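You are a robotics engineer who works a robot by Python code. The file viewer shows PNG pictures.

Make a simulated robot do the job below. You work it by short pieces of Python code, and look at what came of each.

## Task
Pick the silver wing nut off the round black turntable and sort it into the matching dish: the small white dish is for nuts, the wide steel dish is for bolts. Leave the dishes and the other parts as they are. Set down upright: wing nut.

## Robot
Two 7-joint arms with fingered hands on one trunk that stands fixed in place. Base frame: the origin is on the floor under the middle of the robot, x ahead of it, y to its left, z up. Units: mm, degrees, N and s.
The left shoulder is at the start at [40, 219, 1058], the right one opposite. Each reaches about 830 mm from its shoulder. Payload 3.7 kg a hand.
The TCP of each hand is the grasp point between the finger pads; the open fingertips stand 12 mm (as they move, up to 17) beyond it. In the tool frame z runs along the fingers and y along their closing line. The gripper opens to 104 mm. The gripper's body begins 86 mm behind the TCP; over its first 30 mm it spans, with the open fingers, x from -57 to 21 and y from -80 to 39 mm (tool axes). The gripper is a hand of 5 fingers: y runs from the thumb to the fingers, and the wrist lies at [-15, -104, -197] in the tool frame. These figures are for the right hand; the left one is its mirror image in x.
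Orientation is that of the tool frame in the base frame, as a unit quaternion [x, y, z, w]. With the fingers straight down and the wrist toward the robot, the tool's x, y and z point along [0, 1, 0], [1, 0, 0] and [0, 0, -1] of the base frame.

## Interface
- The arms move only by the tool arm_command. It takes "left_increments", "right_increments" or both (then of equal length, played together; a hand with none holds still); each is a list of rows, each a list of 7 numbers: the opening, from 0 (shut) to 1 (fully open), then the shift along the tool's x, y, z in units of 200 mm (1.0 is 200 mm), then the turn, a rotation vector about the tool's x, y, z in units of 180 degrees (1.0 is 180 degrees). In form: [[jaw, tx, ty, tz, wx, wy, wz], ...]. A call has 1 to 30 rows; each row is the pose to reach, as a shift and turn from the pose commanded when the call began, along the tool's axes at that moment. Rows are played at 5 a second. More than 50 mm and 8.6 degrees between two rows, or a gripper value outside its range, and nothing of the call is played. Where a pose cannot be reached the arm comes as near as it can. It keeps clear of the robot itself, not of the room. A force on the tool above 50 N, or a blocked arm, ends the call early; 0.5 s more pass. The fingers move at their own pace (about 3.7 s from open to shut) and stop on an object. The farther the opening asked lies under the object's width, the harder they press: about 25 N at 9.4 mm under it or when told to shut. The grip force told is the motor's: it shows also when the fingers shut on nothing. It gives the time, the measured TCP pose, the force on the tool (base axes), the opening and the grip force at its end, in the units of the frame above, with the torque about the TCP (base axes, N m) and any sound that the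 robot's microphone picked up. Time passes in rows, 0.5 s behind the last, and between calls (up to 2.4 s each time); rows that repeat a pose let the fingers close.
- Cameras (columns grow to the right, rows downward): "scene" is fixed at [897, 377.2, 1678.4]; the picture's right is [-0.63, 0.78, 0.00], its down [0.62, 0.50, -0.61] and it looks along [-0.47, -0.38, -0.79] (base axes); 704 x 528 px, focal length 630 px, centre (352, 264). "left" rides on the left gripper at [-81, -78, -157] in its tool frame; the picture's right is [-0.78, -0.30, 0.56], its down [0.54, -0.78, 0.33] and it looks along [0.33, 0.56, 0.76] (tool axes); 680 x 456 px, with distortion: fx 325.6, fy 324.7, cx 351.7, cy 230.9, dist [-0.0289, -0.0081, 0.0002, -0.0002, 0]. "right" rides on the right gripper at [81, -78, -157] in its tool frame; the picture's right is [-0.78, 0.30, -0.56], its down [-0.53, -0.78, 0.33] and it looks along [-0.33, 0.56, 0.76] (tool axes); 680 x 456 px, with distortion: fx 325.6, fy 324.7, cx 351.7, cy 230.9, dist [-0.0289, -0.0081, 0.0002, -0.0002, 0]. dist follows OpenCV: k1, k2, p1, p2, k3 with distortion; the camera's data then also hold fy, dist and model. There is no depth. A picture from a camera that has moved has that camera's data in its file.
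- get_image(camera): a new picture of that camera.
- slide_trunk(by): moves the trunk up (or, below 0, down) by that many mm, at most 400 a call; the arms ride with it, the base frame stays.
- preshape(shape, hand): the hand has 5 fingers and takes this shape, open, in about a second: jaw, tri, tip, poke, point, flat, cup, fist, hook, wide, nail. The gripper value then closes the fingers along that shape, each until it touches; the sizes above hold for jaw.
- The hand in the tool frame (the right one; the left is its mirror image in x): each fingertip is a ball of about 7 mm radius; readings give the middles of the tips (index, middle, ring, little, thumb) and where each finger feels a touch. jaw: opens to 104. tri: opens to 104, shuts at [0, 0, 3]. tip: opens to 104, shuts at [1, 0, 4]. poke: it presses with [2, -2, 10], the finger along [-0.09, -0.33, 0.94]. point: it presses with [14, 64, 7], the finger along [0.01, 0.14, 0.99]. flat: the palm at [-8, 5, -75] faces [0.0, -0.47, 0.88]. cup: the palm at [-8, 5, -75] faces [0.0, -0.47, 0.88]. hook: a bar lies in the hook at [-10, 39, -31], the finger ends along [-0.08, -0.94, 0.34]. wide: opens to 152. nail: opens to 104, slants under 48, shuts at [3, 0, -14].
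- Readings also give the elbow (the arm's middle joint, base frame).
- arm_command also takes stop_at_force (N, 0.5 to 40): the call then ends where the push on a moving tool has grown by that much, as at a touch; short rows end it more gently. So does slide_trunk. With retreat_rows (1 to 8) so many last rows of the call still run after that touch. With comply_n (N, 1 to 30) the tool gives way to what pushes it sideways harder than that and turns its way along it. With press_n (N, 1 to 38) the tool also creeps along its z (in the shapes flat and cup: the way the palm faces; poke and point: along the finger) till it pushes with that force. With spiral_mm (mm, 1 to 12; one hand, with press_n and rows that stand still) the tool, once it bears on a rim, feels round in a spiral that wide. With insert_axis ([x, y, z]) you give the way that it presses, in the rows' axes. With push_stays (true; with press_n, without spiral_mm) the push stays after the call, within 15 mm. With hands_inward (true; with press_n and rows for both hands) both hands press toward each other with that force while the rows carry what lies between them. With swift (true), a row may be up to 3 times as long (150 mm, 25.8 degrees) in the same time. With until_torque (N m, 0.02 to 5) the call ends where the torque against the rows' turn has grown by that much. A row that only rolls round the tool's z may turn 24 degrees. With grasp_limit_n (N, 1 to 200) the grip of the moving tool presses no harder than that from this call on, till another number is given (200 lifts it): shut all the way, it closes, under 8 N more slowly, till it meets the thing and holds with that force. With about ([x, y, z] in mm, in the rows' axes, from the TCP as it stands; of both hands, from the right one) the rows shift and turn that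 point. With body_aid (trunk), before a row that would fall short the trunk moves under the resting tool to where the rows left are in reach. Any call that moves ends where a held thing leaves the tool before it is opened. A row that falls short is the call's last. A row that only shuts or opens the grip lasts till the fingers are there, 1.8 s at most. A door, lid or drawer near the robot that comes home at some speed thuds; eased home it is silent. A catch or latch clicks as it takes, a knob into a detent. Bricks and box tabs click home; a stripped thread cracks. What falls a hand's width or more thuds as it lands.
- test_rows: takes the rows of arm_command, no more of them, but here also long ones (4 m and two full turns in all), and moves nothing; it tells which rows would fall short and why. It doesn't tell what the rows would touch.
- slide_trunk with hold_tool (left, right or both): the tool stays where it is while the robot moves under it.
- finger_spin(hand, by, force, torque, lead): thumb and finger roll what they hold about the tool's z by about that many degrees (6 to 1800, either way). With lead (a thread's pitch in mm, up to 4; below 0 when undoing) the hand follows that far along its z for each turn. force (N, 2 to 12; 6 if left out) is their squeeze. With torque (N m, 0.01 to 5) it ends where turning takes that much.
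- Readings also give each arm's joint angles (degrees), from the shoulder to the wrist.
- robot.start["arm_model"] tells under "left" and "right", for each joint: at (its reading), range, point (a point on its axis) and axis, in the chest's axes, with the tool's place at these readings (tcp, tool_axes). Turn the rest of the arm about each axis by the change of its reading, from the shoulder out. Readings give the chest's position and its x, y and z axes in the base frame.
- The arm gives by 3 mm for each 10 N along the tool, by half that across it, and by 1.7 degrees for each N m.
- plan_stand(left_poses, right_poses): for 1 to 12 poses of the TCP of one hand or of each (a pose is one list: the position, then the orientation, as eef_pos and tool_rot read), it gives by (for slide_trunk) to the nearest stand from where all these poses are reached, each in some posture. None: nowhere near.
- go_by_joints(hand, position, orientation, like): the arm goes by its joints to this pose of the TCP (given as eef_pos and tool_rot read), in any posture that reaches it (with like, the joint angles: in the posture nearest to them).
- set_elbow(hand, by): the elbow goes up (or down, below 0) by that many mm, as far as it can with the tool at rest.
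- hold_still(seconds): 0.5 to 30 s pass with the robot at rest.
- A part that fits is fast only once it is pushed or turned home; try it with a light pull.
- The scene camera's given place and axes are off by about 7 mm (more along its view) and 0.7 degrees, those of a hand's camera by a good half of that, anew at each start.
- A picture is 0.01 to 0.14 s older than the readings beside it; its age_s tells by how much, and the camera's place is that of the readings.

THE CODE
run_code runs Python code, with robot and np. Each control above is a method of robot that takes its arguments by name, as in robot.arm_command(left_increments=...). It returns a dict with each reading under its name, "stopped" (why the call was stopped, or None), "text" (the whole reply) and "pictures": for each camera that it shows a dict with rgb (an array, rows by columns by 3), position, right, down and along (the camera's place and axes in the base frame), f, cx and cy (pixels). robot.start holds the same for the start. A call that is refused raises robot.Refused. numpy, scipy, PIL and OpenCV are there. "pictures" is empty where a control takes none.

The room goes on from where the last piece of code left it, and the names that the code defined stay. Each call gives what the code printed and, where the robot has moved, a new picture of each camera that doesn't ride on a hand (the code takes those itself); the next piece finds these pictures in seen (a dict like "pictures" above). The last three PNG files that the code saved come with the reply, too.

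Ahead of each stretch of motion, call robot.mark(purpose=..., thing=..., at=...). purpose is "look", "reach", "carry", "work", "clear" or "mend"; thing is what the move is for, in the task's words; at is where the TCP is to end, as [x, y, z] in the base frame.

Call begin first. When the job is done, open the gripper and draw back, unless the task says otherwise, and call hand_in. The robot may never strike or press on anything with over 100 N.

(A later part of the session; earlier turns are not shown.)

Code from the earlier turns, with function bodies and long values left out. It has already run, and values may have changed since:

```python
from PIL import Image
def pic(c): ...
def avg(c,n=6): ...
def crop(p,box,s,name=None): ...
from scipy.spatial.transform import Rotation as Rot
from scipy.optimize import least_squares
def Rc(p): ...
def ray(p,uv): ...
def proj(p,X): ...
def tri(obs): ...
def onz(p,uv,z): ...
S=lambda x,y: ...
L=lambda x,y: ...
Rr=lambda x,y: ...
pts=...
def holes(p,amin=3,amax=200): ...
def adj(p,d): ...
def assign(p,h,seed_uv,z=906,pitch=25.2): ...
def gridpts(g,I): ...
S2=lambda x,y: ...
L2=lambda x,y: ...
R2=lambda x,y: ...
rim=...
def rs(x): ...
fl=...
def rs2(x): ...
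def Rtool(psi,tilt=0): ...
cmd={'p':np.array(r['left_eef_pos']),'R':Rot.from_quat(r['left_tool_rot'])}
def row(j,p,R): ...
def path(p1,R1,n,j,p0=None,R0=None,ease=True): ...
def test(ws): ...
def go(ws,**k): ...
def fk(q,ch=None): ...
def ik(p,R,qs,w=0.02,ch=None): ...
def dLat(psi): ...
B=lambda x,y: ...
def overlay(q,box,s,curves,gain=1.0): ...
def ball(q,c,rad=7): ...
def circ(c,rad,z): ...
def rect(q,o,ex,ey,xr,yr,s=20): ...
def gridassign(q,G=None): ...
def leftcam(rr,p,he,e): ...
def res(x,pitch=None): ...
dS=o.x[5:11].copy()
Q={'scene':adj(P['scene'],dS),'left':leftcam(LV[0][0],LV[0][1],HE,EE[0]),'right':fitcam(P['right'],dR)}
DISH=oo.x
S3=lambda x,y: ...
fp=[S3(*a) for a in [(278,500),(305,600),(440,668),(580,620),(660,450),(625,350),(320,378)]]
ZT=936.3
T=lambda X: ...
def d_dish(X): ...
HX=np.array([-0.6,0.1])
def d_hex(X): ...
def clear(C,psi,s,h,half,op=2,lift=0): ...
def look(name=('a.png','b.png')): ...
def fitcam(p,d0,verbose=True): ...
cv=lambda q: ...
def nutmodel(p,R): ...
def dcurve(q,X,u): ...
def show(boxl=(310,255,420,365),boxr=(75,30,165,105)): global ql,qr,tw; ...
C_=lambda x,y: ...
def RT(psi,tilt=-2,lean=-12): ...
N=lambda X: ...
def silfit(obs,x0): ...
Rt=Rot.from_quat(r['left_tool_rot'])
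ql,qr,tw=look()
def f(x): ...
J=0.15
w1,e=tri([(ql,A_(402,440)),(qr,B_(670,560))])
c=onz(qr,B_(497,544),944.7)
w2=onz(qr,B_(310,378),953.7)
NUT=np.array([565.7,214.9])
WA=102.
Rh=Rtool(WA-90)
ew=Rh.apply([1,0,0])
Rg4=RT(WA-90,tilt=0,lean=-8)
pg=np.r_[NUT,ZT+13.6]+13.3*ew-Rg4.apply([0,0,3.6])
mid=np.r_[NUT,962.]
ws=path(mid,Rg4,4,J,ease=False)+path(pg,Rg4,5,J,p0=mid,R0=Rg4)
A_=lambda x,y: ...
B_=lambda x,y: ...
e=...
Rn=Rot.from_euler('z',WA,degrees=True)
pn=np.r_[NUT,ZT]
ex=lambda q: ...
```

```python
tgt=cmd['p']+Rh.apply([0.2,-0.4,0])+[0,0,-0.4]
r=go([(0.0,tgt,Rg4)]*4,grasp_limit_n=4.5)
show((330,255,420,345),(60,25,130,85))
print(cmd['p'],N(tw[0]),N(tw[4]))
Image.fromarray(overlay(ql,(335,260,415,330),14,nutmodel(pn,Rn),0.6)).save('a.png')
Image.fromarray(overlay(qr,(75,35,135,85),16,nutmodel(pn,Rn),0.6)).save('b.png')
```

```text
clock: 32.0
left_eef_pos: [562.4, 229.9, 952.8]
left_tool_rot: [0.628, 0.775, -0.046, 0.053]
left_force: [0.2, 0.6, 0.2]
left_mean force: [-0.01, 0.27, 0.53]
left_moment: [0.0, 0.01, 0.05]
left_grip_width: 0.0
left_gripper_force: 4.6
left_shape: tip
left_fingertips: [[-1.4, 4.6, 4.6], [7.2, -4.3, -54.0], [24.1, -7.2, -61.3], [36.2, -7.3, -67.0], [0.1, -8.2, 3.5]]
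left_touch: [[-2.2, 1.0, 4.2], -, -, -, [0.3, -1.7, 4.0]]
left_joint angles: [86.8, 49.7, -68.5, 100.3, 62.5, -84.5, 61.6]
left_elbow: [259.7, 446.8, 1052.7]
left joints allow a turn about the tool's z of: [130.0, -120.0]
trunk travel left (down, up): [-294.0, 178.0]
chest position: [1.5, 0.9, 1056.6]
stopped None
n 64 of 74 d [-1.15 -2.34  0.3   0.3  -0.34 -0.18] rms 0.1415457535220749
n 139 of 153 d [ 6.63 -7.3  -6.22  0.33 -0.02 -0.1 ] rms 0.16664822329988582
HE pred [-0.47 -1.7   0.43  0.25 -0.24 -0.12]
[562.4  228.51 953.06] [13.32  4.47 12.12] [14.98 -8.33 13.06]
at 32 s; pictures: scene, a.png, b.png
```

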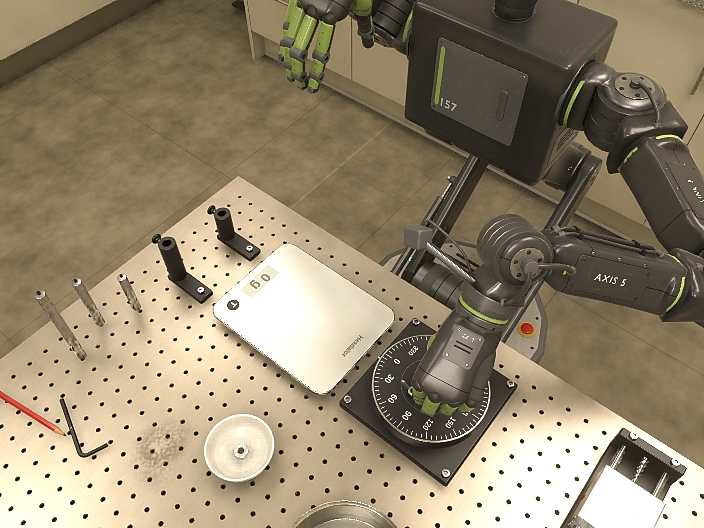

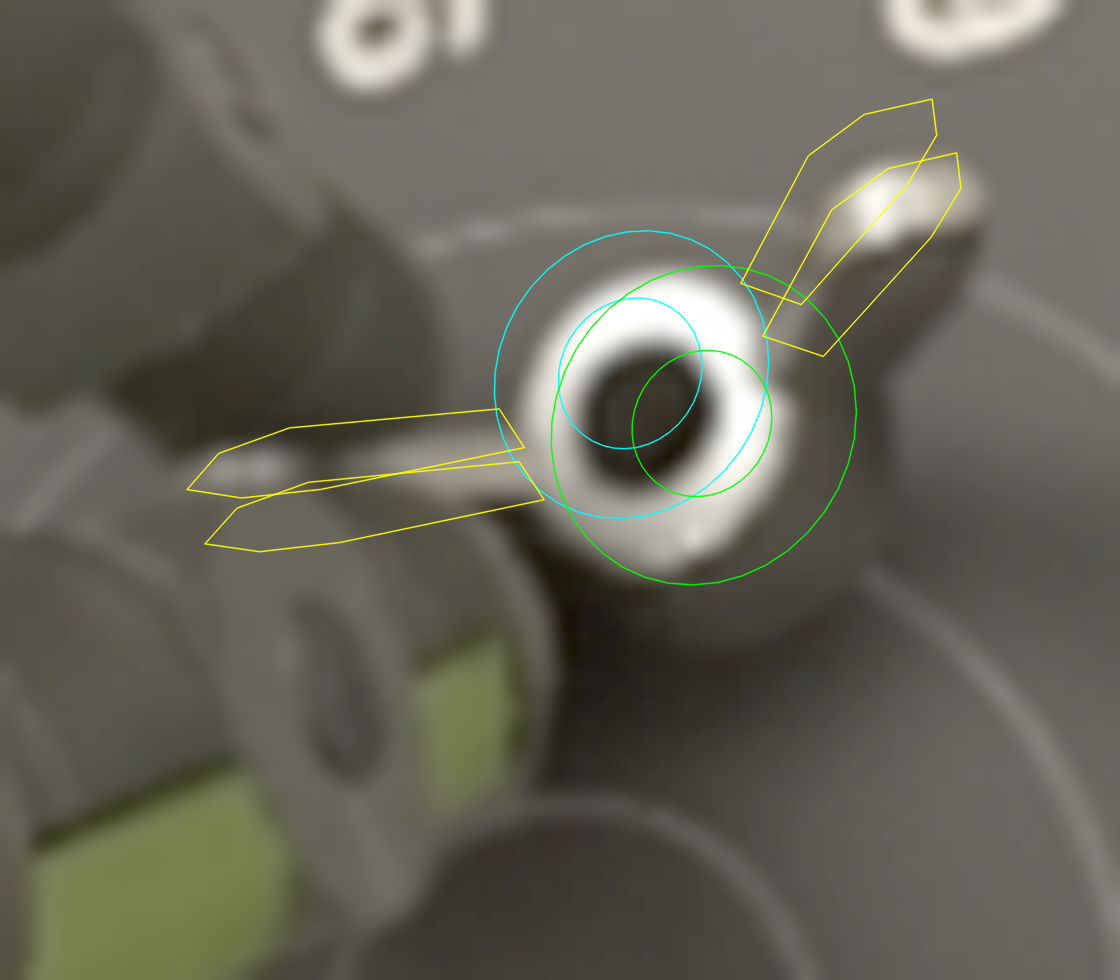

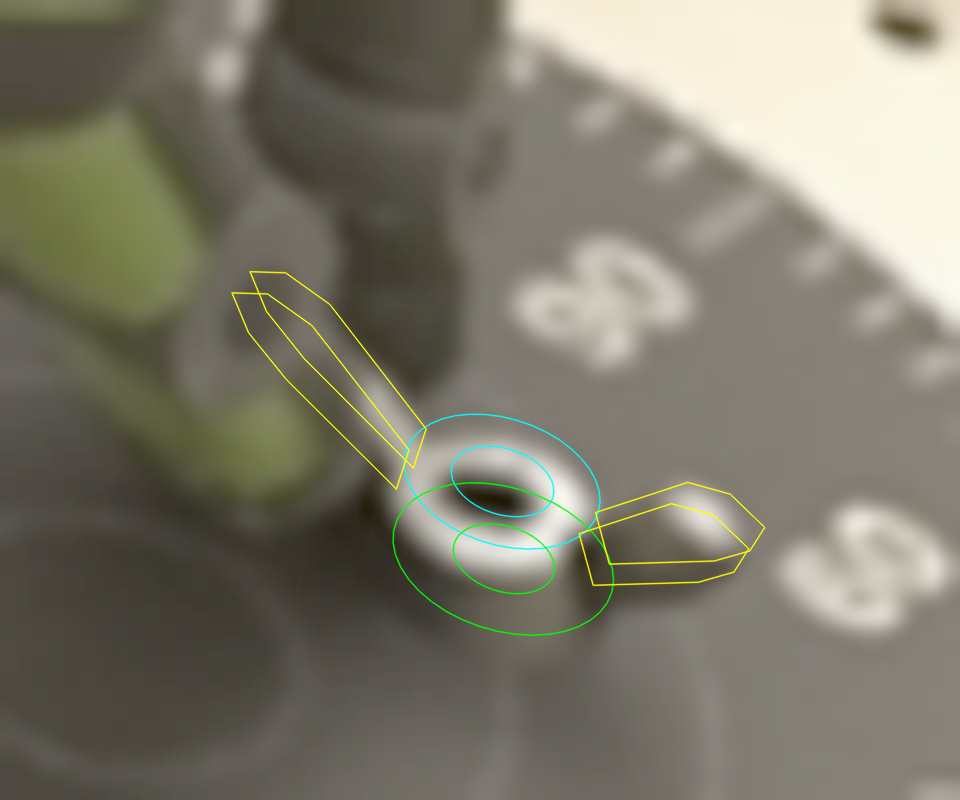

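```python
qlg,qrg,rg=ql,qr,r
robot.mark(purpose="carry",thing="silver wing nut",at=[735,92,928])
r=go(path(cmd['p']+[0,0,9],Rg4,3,0.0))
ql,qr,tw=look()
Image.fromarray(np.hstack([overlay(q,(335,260,415,330),9,[],0.6) for q in (qlg,ql)])).save('a.png')
Image.fromarray(overlay(qr,(75,30,135,80),16,[],0.6)).save('b.png')
```

```text
clock: 32.9
left_eef_pos: [561.1, 230.4, 962.4]
left_tool_rot: [0.628, 0.775, -0.045, 0.053]
left_force: [0.9, 0.0, -1.1]
left_moment: [0.0, 0.01, 0.01]
left_grip_width: 0.0
left_gripper_force: 4.3
left_shape: tip
left_fingertips: [[-1.4, 4.6, 4.6], [7.7, -2.8, -55.9], [25.0, -6.1, -62.6], [36.8, -6.0, -68.2], [0.1, -8.2, 3.5]]
left_touch: [[-1.2, 1.4, 3.7], -, -, -, [0.3, -1.8, 3.7]]
left_joint angles: [87.7, 49.5, -68.0, 100.2, 63.2, -85.7, 61.3]
left_elbow: [260.5, 447.6, 1054.2]
left joints allow a turn about the tool's z of: [130.0, -120.0]
trunk travel left (down, up): [-294.0, 178.0]
chest position: [1.5, 0.9, 1056.6]
stopped None
n 74 of 79 d [-0.24 -2.24  1.14  0.24 -0.36 -0.11] rms 0.13545460742898366
n 143 of 158 d [ 6.75 -7.33 -6.11  0.33 -0.01 -0.11] rms 0.17819289159015764
HE pred [-0.47 -1.7   0.43  0.25 -0.23 -0.12]
at 33 s; pictures: scene, a.png, b.png
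```

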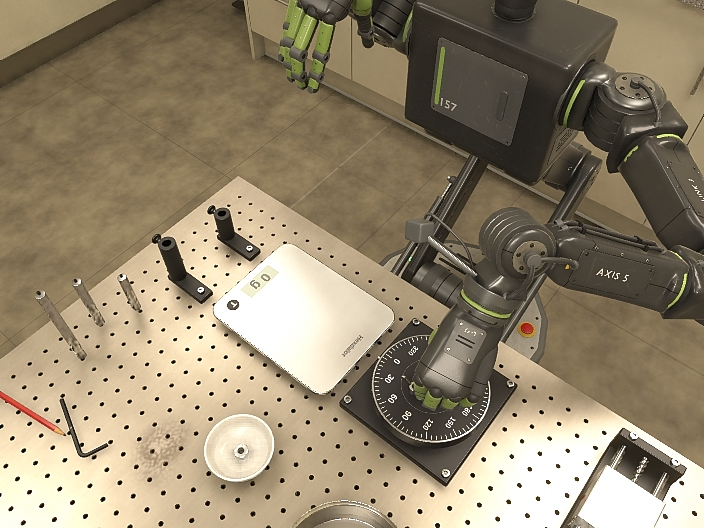

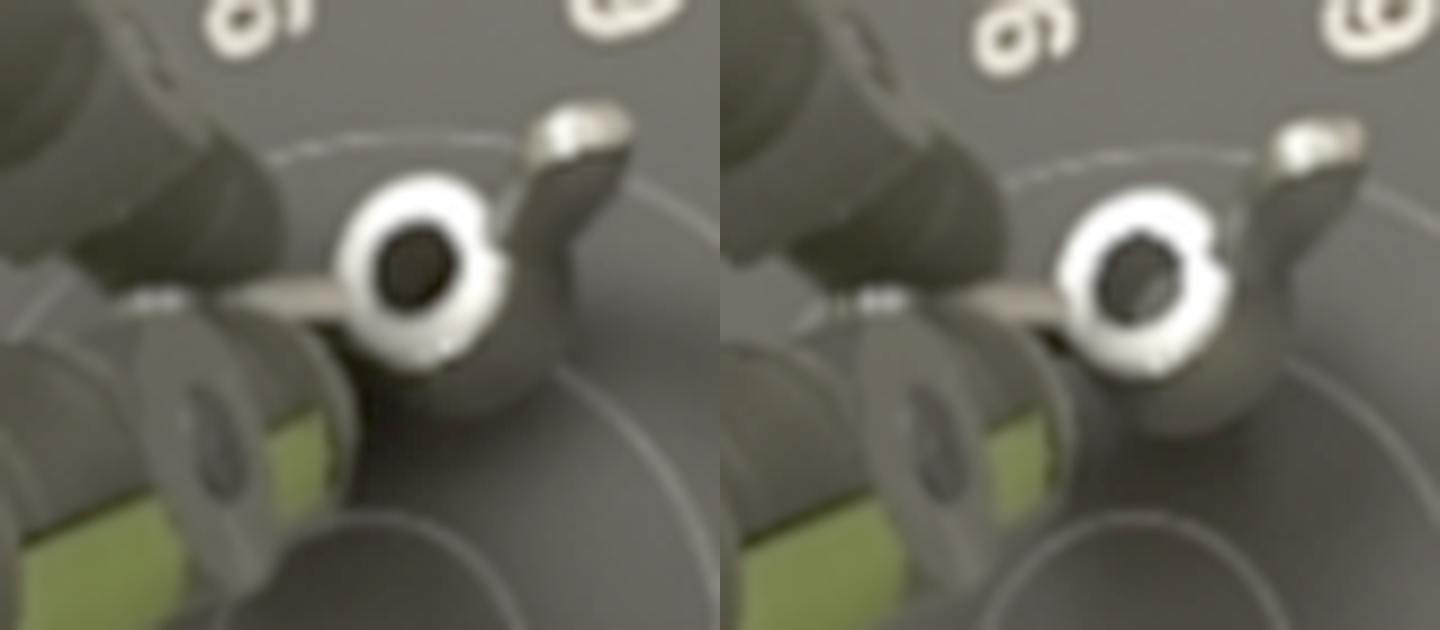

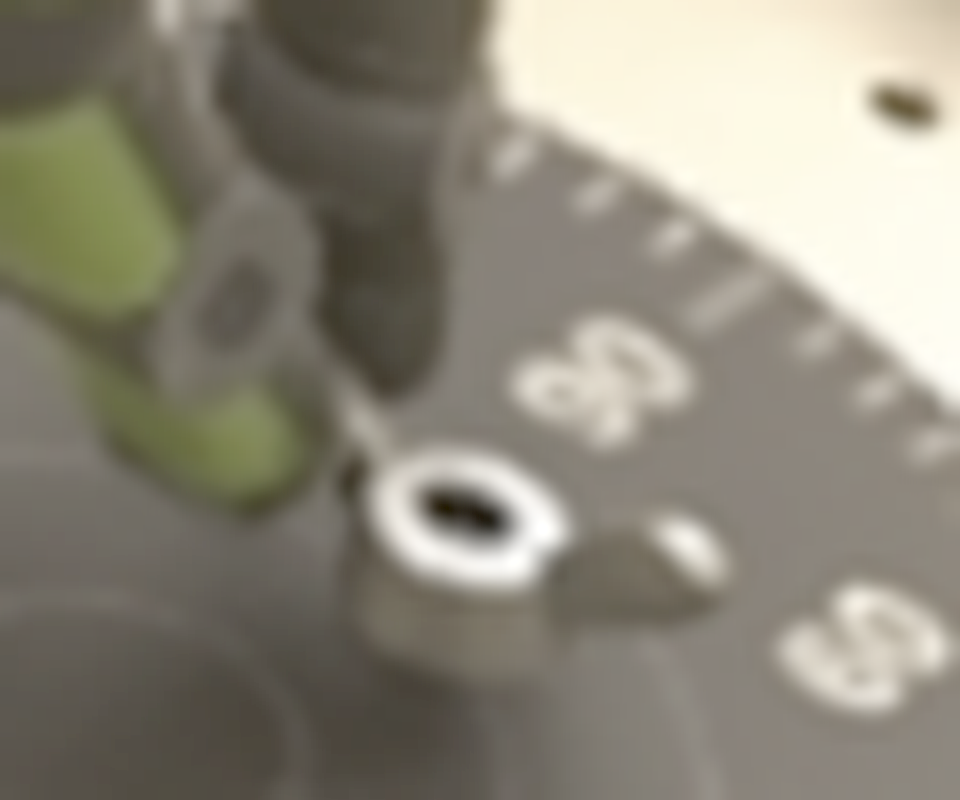

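```python
wingpoly=np.array([[6,8.8],[12,17],[14.5,18.7],[17,18.2],[18.8,15.8],[17.5,12],[14.5,9],[7,3.5]])
def fitnut(ql,lc,lw1,lw2,lbase,others,x0):
    def f(x):
        R=Rot.from_rotvec(x[3:]); p=x[:3]; m=nutmodel(p,R); top=R.apply([0,0,8.4])+p; w1=R.apply([-15.6,0,18.5])+p; w2=R.apply([14.7,0,18.8])+p
        out=[proj(ql,top)-lc,proj(ql,w1)-lw1,(proj(ql,w2)-lw2)*0.7,[0.5*dcurve(ql,m[2][0],u) for u in lbase]]
        for q,c_,w_ in others:
            if c_ is not None: out.append(proj(q,top)-c_)
            if w_ is not None: out.append(proj(q,w1)-w_)
        return np.concatenate(out)
    o=least_squares(f,x0); p,R=o.x[:3],Rot.from_rotvec(o.x[3:]); M=R.as_matrix().T
    print('p',p,'heading',np.degrees(np.arctan2(M[0,1],M[0,0])).round(1),'droop',np.degrees(np.arcsin(M[0,2])).round(1),'roll',np.degrees(np.arcsin(M[1,2])).round(1),'res',np.abs(o.fun).max().round(2)); return p,R
A_=lambda x,y:np.array([335+(x-720)/9,260+y/9]);B_=lambda x,y:np.array([75+x/16,30+y/16])
pn,Rn=fitnut(ql,A_(1139,278),A_(1303,148),A_(882,299),[A_(1290,350),A_(1250,410),A_(1180,437)],[(qr,B_(466,514),B_(688,545))],np.r_[NUT,945,0,0,1.7])
Rt=Rot.from_quat(r['left_tool_rot']); pin=Rt.inv().apply(pn-r['left_eef_pos']); Rin=Rt.inv()*Rn
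print(pin,'tips in nut',Rn.inv().apply(tw[[0,4]]-pn))
A0=lambda x,y:np.array([335+x/9,260+y/9]);B0=lambda x,y:np.array([75+x/16,35+y/16])
fitnut(qlg,A0(416,265),A0(568,133),A0(162,299),[A0(575,310),A0(540,385),A0(465,418)],[(qrg,B0(488,502),B0(702,513))],np.r_[NUT,937,0,0,1.7])
```

```text
Traceback (most recent call last):
  File "code42", line 14, in <module>
    pn,Rn=fitnut(ql,A_(1139,278),A_(1303,148),A_(882,299),[A_(1290,350),A_(1250,410),A_(1180,437)],[(qr,B_(466,514),B_(688,545))],np.r_[NUT,945,0,0,1.7])
          ~~~~~~^^^^^^^^^^^^^^^^^^^^^^^^^^^^^^^^^^^^^^^^^^^^^^^^^^^^^^^^^^^^^^^^^^^^^^^^^^^^^^^^^^^^^^^^^^^^^^^^^^^^^^^^^^^^^^^^^^^^^^^^^^^^^^^^^^^^^^^^^
  File "code42", line 11, in fitnut
    o=least_squares(f,x0); p,R=o.x[:3],Rot.from_rotvec(o.x[3:]); M=R.as_matrix().T
  File "code42", line 5, in f
    R=Rot.from_rotvec(x[3:]); p=x[:3]; m=nutmodel(p,R); top=R.apply([0,0,8.4])+p; w1=R.apply([-15.6,0,18.5])+p; w2=R.apply([14.7,0,18.8])+p
                                         ~~~~~~~~^^^^^
  File "code25", line 10, in nutmodel
    for y in (-1.3,1.3): cs.append((np.c_[sg*wingpoly[:,0],np.full(7,y),wingpoly[:,1]],(255,255,0)))
                                    ~~~~~^^^^^^^^^^^^^^^^^^^^^^^^^^^^^^^^^^^^^^^^^^^^^
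ValueError: all the input array dimensions except for the concatenation axis must match exactly, but along dimension 0, the array at index 0 has size 8 and the array at index 1 has size 7
at 33 s; pictures: none, as the robot has not moved
```

```python
wingpoly=np.array([[6,8.8],[12,17],[15.3,18.7],[18.8,16.2],[17.5,12],[14.5,9],[7,3.5]])
pn,Rn=fitnut(ql,A_(1139,278),A_(1303,148),A_(882,299),[A_(1290,350),A_(1250,410),A_(1180,437)],[(qr,B_(466,514),B_(688,545))],np.r_[NUT,945,0,0,1.7])
Rt=Rot.from_quat(r['left_tool_rot']); pin=Rt.inv().apply(pn-r['left_eef_pos']); Rin=Rt.inv()*Rn
print(pin,'tips in nut',Rn.inv().apply(tw[[0,4]]-pn))
A0=lambda x,y:np.array([335+x/9,260+y/9]);B0=lambda x,y:np.array([75+x/16,35+y/16])
fitnut(qlg,A0(416,265),A0(568,133),A0(162,299),[A0(575,310),A0(540,385),A0(465,418)],[(qrg,B0(488,502),B0(702,513))],np.r_[NUT,937,0,0,1.7])
ZF=909.0; D0=np.r_[DISH[:2],ZF]
def clear2(C,Rt,lift,op=2.5):
    Rn=Rt*Rin; m=nutmodel(np.zeros(3),Rn); c=np.r_[C,lift-m[2][0][:,2].min()]; tcp=c-Rt.apply(pin); t=np.linspace(0,1,6)[:,None]
    th=tcp+Rt.apply(np.array([0.1,-8.2-op,3.5])+t*np.array([0,-12,-19.5])); ix=tcp+Rt.apply(np.array([-1,5+op,4.5])+t*np.array([0,11,-13]))
    wing=np.vstack([Rn.apply([[sg*u,0,3.5+0.75*(u-7)] for u in np.linspace(7,17,6)])+c for sg in (1,-1)])
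    return tcp+D0,dict(thD=(d_dish(th)-8.5).min(),thH=d_hex(th).min()-9,ixD=d_dish(ix).min()-7,ixH=d_hex(ix).min()-7,base=d_hex(m[2][0]+c).min(),wing=d_hex(wing).min()-1.4)
for psi in (10,):
  for az in (200,205,210,215,220,225,230):
    C=17.5*np.array([np.cos(np.radians(az)),np.sin(np.radians(az))]); p,cl=clear2(C,RT(psi,0,-12),1.5); print(psi,az,p,{k:round(float(v),1) for k,v in cl.items()})
```

```text
p [560.11 214.06 944.7 ] heading 93.8 droop -0.3 roll 6.4 res 0.55
[-13.17  -4.3   19.73] tips in nut [[14.82 -5.37 14.08]
 [14.62  7.55 13.56]]
p [562.94 213.69 935.87] heading 94.9 droop -3.6 roll 4.6 res 0.76
10 200 [735.14 100.93 927.94] {'thD': -0.7, 'thH': 10.5, 'ixD': 7.7, 'ixH': 0.6, 'base': 1.4, 'wing': 4.6}
10 205 [735.73  99.52 927.94] {'thD': -0.0, 'thH': 9.4, 'ixD': 7.7, 'ixH': 0.2, 'base': 1.6, 'wing': 3.6}
10 210 [736.43  98.17 927.94] {'thD': 0.8, 'thH': 8.2, 'ixD': 7.7, 'ixH': -0.0, 'base': 1.7, 'wing': 3.1}
10 215 [737.25  96.88 927.94] {'thD': 1.6, 'thH': 7.0, 'ixD': 7.7, 'ixH': -0.1, 'base': 1.6, 'wing': 2.5}
10 220 [738.18  95.67 927.94] {'thD': 2.6, 'thH': 5.8, 'ixD': 7.7, 'ixH': -0.1, 'base': 1.4, 'wing': 1.3}
10 225 [739.21  94.54 927.94] {'thD': 3.6, 'thH': 4.6, 'ixD': 7.7, 'ixH': -0.1, 'base': 1.1, 'wing': 0.9}
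10 230 [740.34  93.51 927.94] {'thD': 4.7, 'thH': 3.4, 'ixD': 7.7, 'ixH': -0.1, 'base': 0.9, 'wing': 0.3}
at 33 s; pictures: none, as the robot has not moved
```

```python
Rp=RT(10,-5,-12); az=216
C=17.5*np.array([np.cos(np.radians(az)),np.sin(np.radians(az))]); pp,cl=clear2(C,Rp,1.5); print(pp,cl)
robot.mark(purpose="carry",thing="silver wing nut",at=pp.round(0).tolist())
top=np.r_[pp[:2],962.]
ws=path(top,Rp,9,0.0)
ws[-1]=(0.0,top-[0,0,3],Rp)
ws+=[(0.0,np.r_[pp[:2],z],Rp) for z in (951,943,938)]
test(ws)
qlp=ql
r=go(ws)
ql,qr,tw=look(); qs=adj(avg('scene'),dS)
Image.fromarray(np.hstack([overlay(q,(335,260,415,330),9,[],0.6) for q in (qlp,ql)])).save('a.png')
Image.fromarray(overlay(ql,(280,190,460,370),6,[],1)).save('b.png')
Image.fromarray(overlay(qr,(220,35,295,100),14,[],1.3)).save('c.png')
```

```text
[735.71  96.39 927.81] {'thD': np.float64(-0.9072894169550167), 'thH': np.float64(7.184628626252035), 'ixD': np.float64(8.27346636124531), 'ixH': np.float64(0.47560717576111156), 'base': np.float64(1.5450028494862664), 'wing': np.float64(2.99014451526684)}
every row is in reach
left fingertips at the last pose, as now bent (base frame): [[742.0, 95.0, 934.0], [725.0, 114.0, 991.0], [718.0, 132.0, 994.0], [716.0, 144.0, 996.0], [729.0, 95.0, 935.0]]
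clock: 36.3
left_eef_pos: [736.3, 96.9, 939.0]
left_tool_rot: [0.634, 0.765, -0.035, 0.107]
left_force: [-0.1, 0.5, -0.3]
left_moment: [-0.02, 0.0, 0.0]
left_grip_width: 0.0
left_gripper_force: 4.5
left_shape: tip
left_fingertips: [[-1.4, 4.6, 4.6], [7.7, -2.8, -55.9], [25.0, -6.1, -62.6], [36.8, -6.0, -68.2], [-1.0, -7.2, 3.9]]
left_touch: [[-0.6, 1.3, 3.7], -, -, -, [-0.7, -1.9, 3.7]]
left_joint angles: [89.5, 12.1, -71.2, 46.4, 54.5, -65.4, 49.9]
left_elbow: [353.9, 265.3, 1060.8]
left joints allow a turn about the tool's z of: [50.0, -30.0]
trunk travel left (down, up): [-294.0, 178.0]
chest position: [1.8, -1.0, 1055.1]
stopped None
n 118 of 122 d [-0.64 -2.6   1.09  0.31 -0.29 -0.1 ] rms 0.11173769668122786
n 131 of 140 d [ 6.07 -6.   -7.05  0.27  0.03 -0.01] rms 0.195700113552137
HE pred [-0.54 -1.67  0.47  0.26 -0.24 -0.08]
at 36 s; pictures: scene, a.png, b.png, c.png
```

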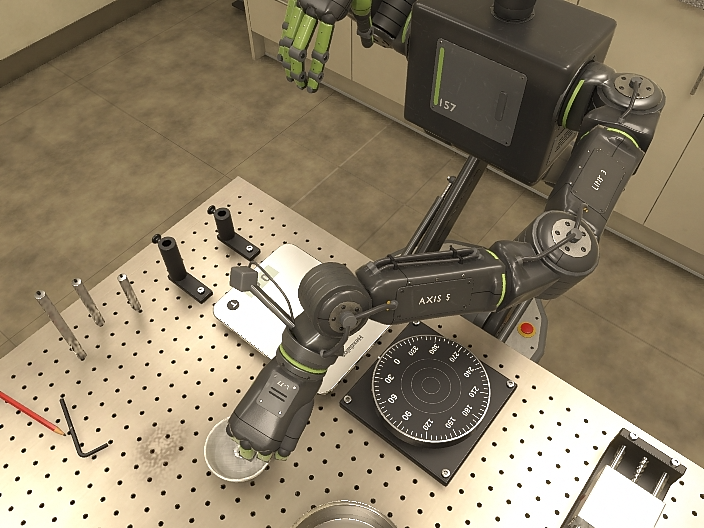

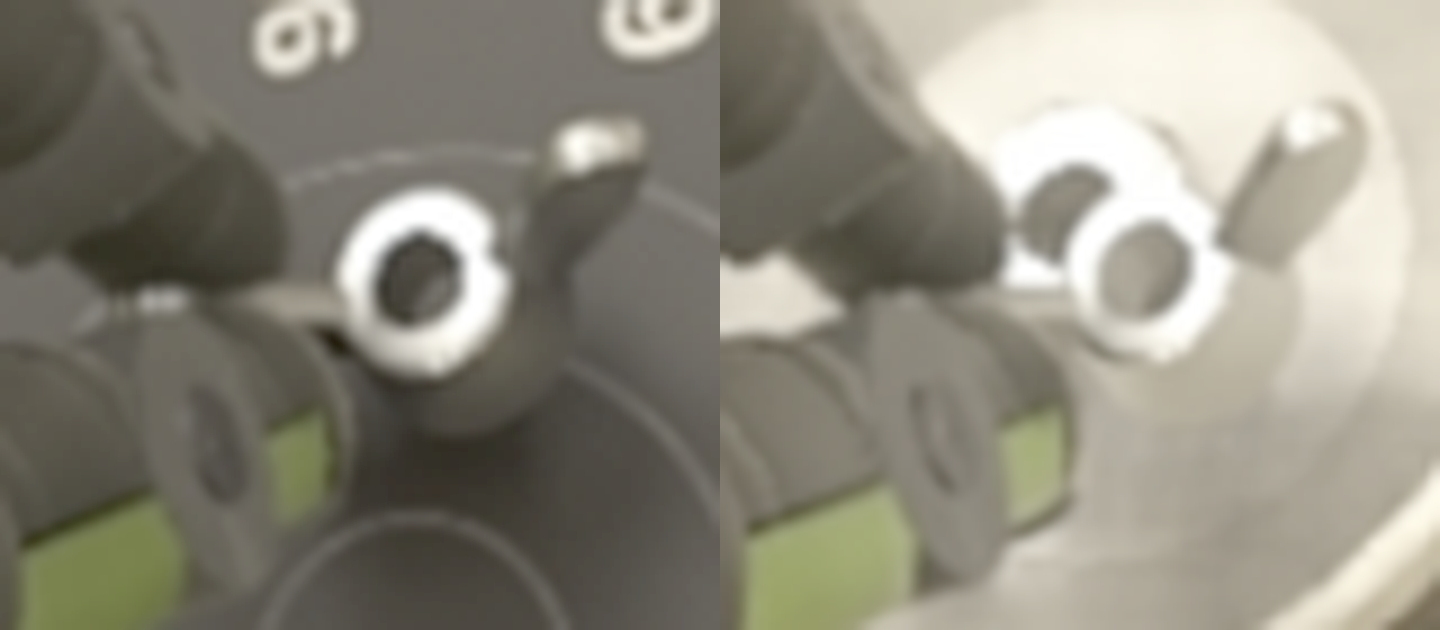

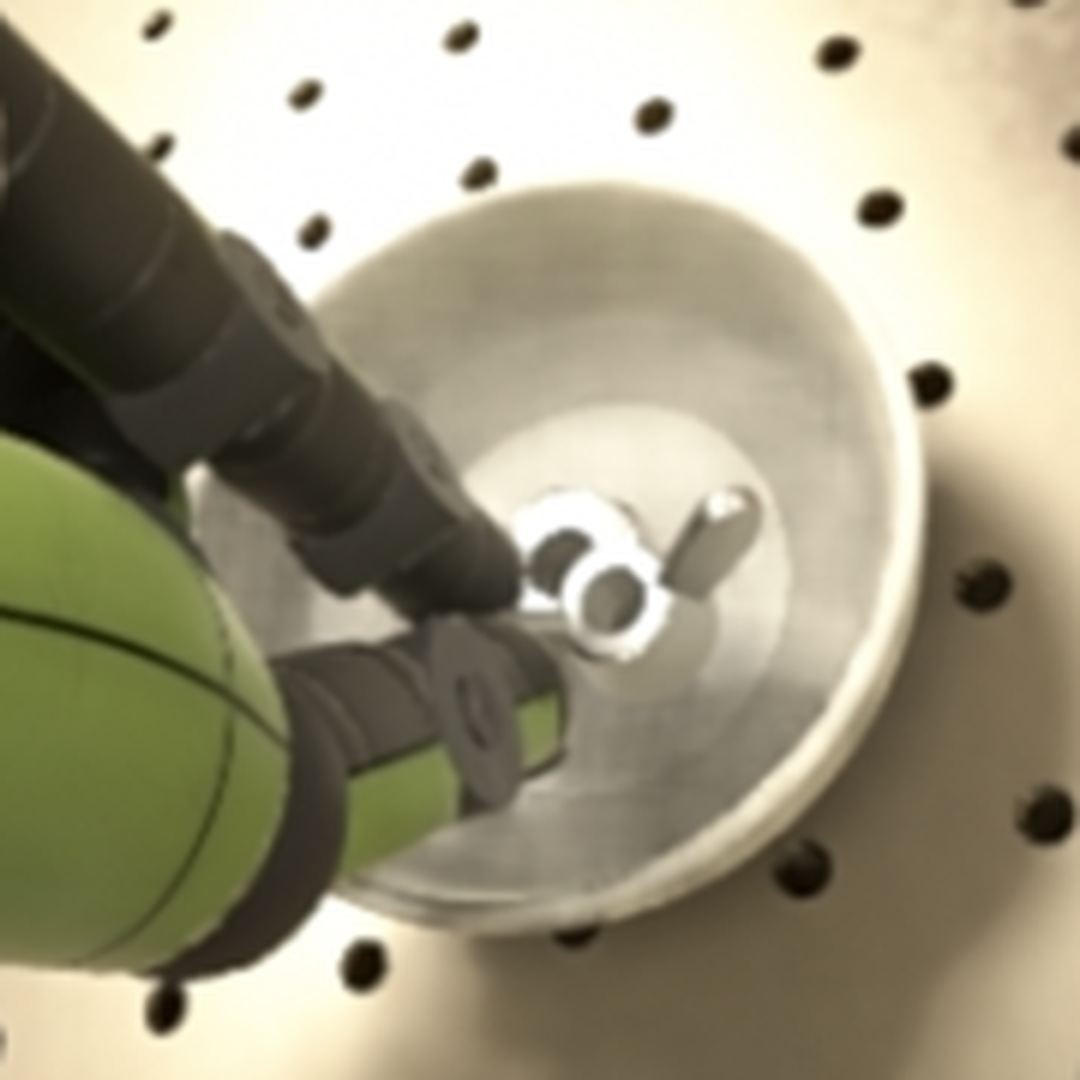

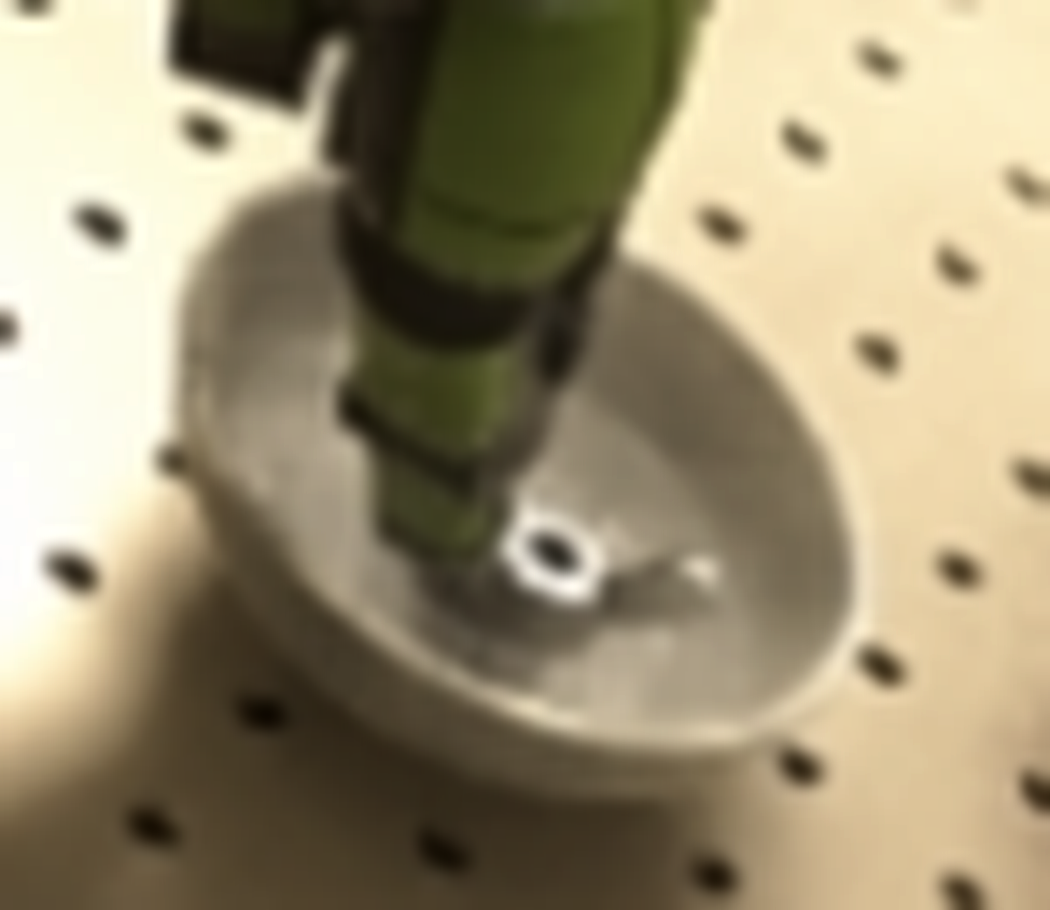

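```python
A_=lambda x,y:np.array([335+(x-720)/9,260+y/9]);B_=lambda x,y:np.array([220+x/14,35+y/14]);E_=lambda x,y:np.array([280+x/6,190+y/6])
Rt=Rot.from_quat(r['left_tool_rot']); print('pred',Rt.apply(pin)+r['left_eef_pos'],(Rt*Rin).as_matrix().T)
pn,Rn=fitnut(ql,A_(1146,271),A_(1312,130),A_(885,299),[A_(1302,300),A_(1262,390),A_(1180,423)],[(qr,B_(552,551),B_(698,568))],np.r_[Rt.apply(pin)+r['left_eef_pos'],0,0,1.7])
print('hex',tri([(ql,A_(1067,216)),(Q['scene'],pts['hex'][0]),(Q['left'],pts['hex'][1])]))
def cfit(obs,x0):
    o=least_squares(lambda x:np.concatenate([[np.linalg.norm(onz(q,u,x[2])[:2]-x[:2])-x[3] for u in us] for q,us in obs]),x0,loss='soft_l1',f_scale=0.3); return o.x,np.abs(o.fun).max()
print('floor',cfit([(ql,[E_(*u) for u in [(470,468),(540,420),(630,403),(720,432),(775,505),(793,590),(775,665),(730,725)]]),(Q['scene'],fp)],[750,89,909,24]))
print('kink',cfit([(ql,[E_(*u) for u in [(440,385),(530,330),(640,315),(750,355),(835,480),(305,620)]]),(Q['scene'],fl['scene'])],[750,89,914,33]))
print('rim',cfit([(ql,[E_(*u) for u in [(908,500),(885,660),(790,800),(650,890),(520,920),(400,905),(870,335)]]),(Q['scene'],rim['scene']),(Q['left'],rim['left'])],[750,89,930,41]))
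print('tips in nut',Rn.inv().apply(tw[[0,4]]-pn),'rel',pn-D0)
Image.fromarray(overlay(ql,(320,230,440,350),9,nutmodel(pn,Rn)+[(circ(DISH,23.8,909),(255,0,0)),(circ(pn,7.3,909),(0,0,255)),(circ(DISH[:2]+HX,8.2,916.7),(255,0,255))],1.5)).save('a.png')
```

```text
pred [736.73  79.66 922.16] [[-0.05  1.   -0.06]
 [-1.   -0.05  0.02]
 [ 0.01  0.06  1.  ]]
p [737.3   79.71 921.61] heading 95.1 droop -3.2 roll 0.1 res 0.36
hex (array([749.76,  89.35, 916.45]), [array([0.2, 0. ]), array([0.1, 0. ]), array([-0.1, -0.1])])
floor (array([749.68,  89.36, 908.47,  23.68]), np.float64(0.6062349089373349))
kink (array([749.57,  89.79, 914.21,  32.47]), np.float64(1.2192244499065872))
rim (array([750.12,  89.43, 930.18,  41.24]), np.float64(1.4952101739446704))
tips in nut [[14.63 -5.64 14.44]
 [13.93  6.16 14.  ]] rel [-13.    -9.74  12.61]
at 36 s; pictures: a.png
```

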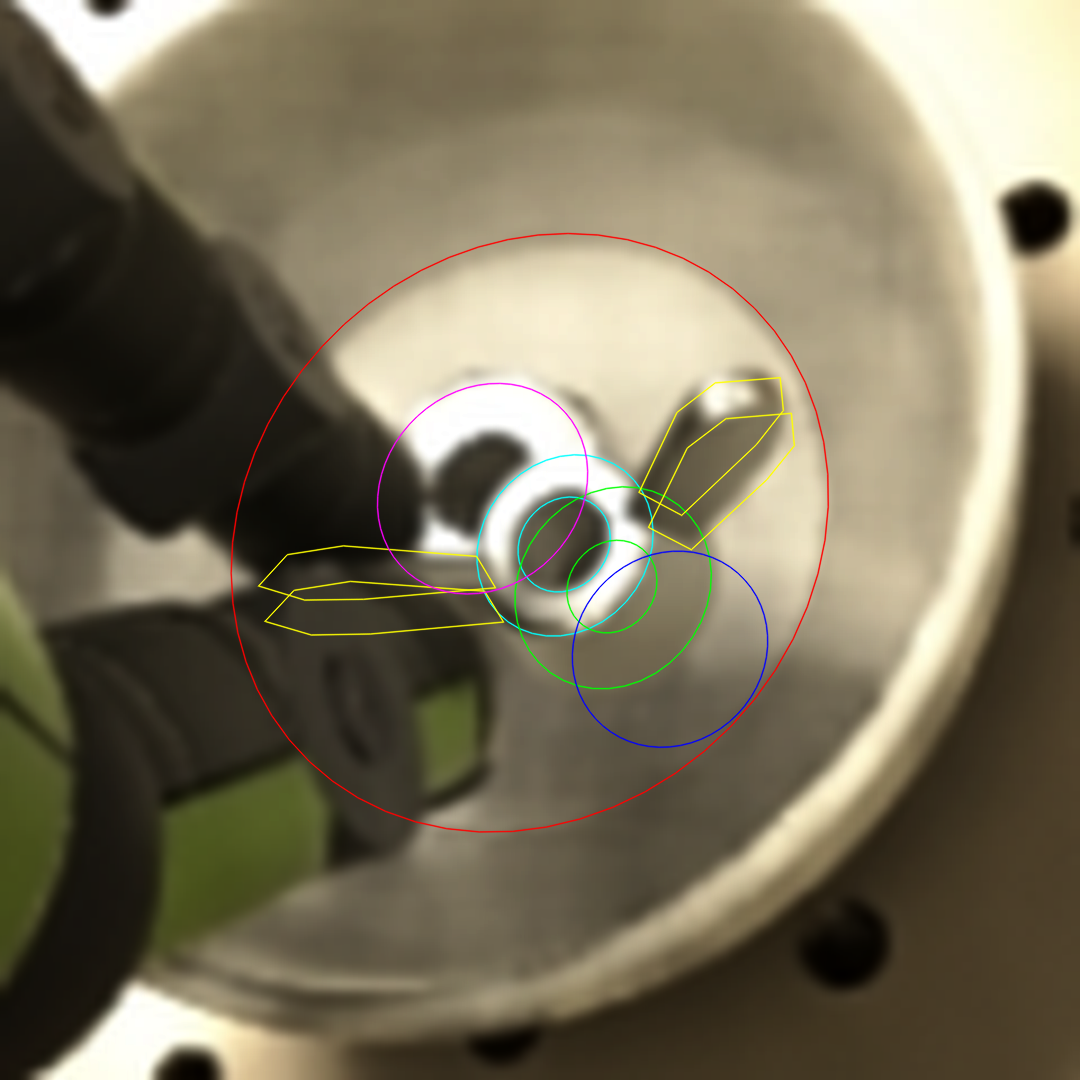

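```python
D0=np.array([749.75,89.4,908.4]); HX=np.zeros(2)
pin=Rt.inv().apply(pn-r['left_eef_pos']); Rin=Rt.inv()*Rn
pcam=Rc(ql)@(pn-ql['position']); Rcam=Rot.from_matrix(Rc(ql))*Rn
tgt=cmd['p']+[-0.2,-0.9,-11.0]
qlp=ql
r=go(path(tgt,RT(10,-5,-11),5,0.0),stop_at_force=1.5)
ql,qr,tw=look()
pn=Rc(ql).T@pcam+ql['position']; Rn=Rot.from_matrix(Rc(ql).T)*Rcam; print('nut rel',pn-D0,np.hypot(*(pn-D0)[:2]),tw[[0,4]]-D0)
Image.fromarray(overlay(ql,(320,230,440,350),9,nutmodel(pn,Rn)+[(circ(D0,23.7,908.4),(255,0,0)),(circ(D0,8.2,916.4),(255,0,255))],1.5)).save('a.png')
Image.fromarray(overlay(qr,(220,35,295,100),14,[],1.0)).save('c.png')
```

```text
clock: 37.8
left_eef_pos: [735.4, 94.4, 927.1]
left_tool_rot: [0.635, 0.765, -0.029, 0.103]
left_force: [-0.1, 0.1, 0.3]
left_moment: [0.02, 0.04, 0.02]
left_grip_width: 0.0
left_gripper_force: 4.5
left_shape: tip
left_fingertips: [[-1.9, 4.2, 4.1], [7.7, -2.8, -55.9], [25.0, -6.1, -62.6], [36.8, -6.0, -68.2], [0.8, -8.7, 3.6]]
left_touch: [[-0.7, -0.4, 4.1], -, -, -, [-1.3, -2.5, 4.1]]
left_joint angles: [88.5, 11.9, -71.7, 46.8, 53.4, -64.9, 50.5]
left_elbow: [356.0, 269.1, 1054.6]
left joints allow a turn about the tool's z of: [50.0, -30.0]
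trunk travel left (down, up): [-294.0, 178.0]
chest position: [1.9, -1.1, 1055.1]
stopped None
n 103 of 107 d [ 0.73 -2.2  -0.38  0.23 -0.31 -0.09] rms 0.13667214994884397
n 125 of 136 d [ 6.12 -6.1  -6.89  0.28  0.04 -0.01] rms 0.15904465478769977
HE pred [-0.54 -1.68  0.44  0.26 -0.24 -0.09]
nut rel [-12.52 -11.16   1.48] 16.773609406608177 [[ -9.42   3.25  15.43]
 [-22.56   3.47  14.27]]
at 38 s; pictures: scene, a.png, c.png
```

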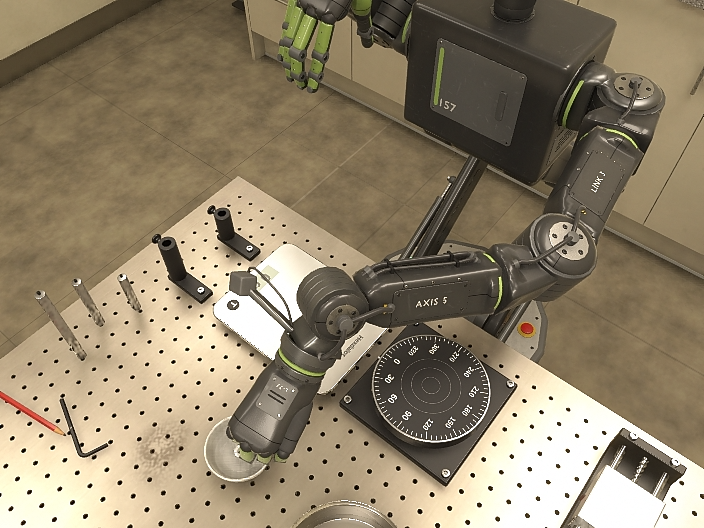

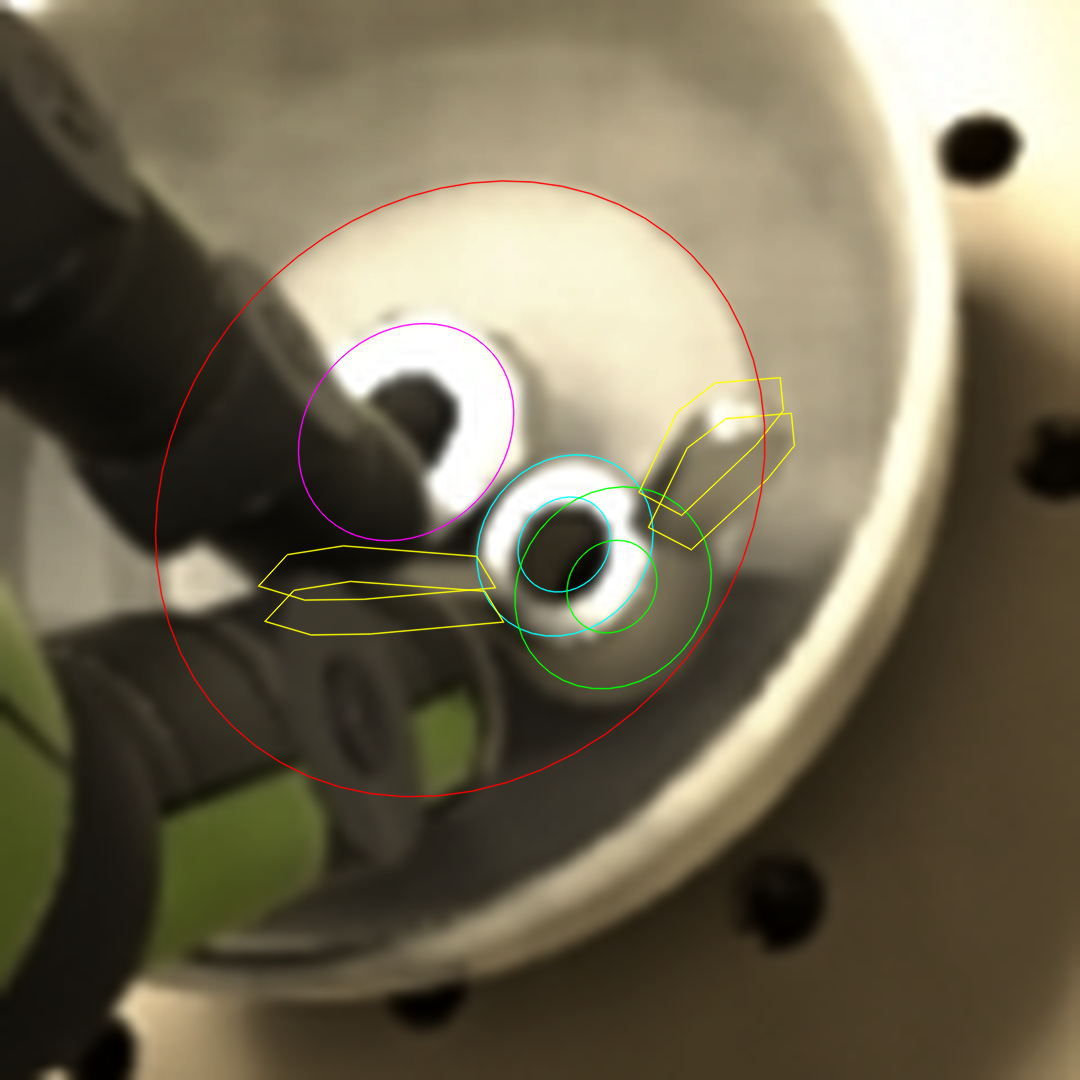

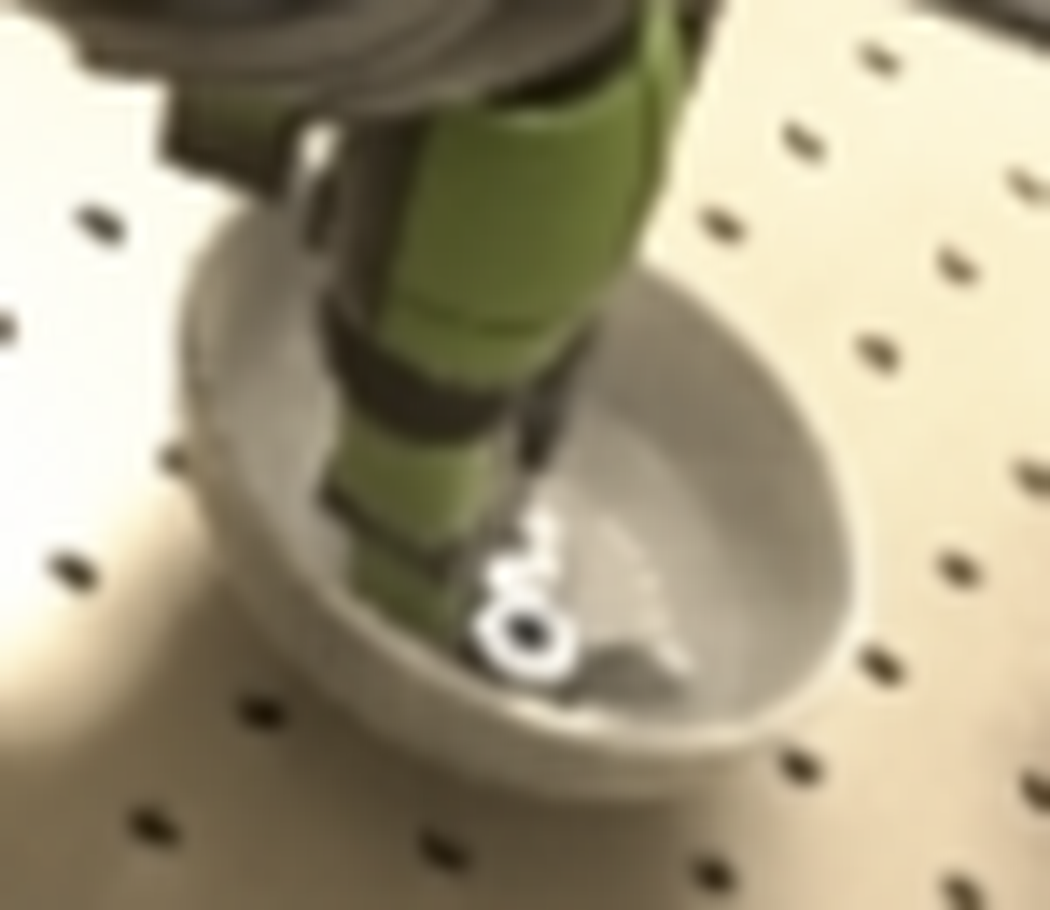

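```python
robot.mark(purpose="clear",thing="silver wing nut",at=[640,190,1060])
r=go([(0.065,cmd['p'],cmd['R'])]*2)
ql,qr,tw=look(); print(tw[[0,4]]-D0)
Image.fromarray(overlay(ql,(320,230,440,350),9,[(circ(D0,23.7,908.4),(255,0,0)),(circ(D0,8.2,916.4),(255,0,255))],1.0)).save('a.png')
Image.fromarray(overlay(qr,(220,35,295,100),14,[],1.0)).save('c.png')
```

```text
clock: 39.7
left_eef_pos: [735.4, 94.5, 927.2]
left_tool_rot: [0.635, 0.765, -0.03, 0.103]
left_force: [0.3, -0.4, -0.1]
left_mean force: [-0.05, 0.05, 0.29]
left_moment: [0.02, 0.04, -0.01]
left_grip_width: 8.0
left_gripper_force: 0.1
left_shape: tip
left_fingertips: [[-1.4, 10.3, 3.6], [7.3, -3.5, -47.8], [24.7, -7.2, -56.4], [36.2, -8.9, -61.6], [0.2, -11.3, 2.6]]
left_joint angles: [88.5, 11.9, -71.7, 46.8, 53.4, -64.9, 50.6]
left_elbow: [356.0, 269.1, 1054.6]
left joints allow a turn about the tool's z of: [50.0, -30.0]
trunk travel left (down, up): [-294.0, 178.0]
chest position: [1.8, -1.0, 1055.1]
stopped None
n 103 of 106 d [ 0.76 -2.18 -0.43  0.23 -0.3  -0.09] rms 0.12780427288944773
n 124 of 137 d [ 6.18 -5.94 -6.9   0.27  0.04 -0.02] rms 0.18556474534142
HE pred [-0.54 -1.68  0.44  0.26 -0.24 -0.09]
[[ -3.61   5.09  16.43]
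 [-25.12   2.67  15.26]]
at 40 s; pictures: scene, a.png, c.png
```

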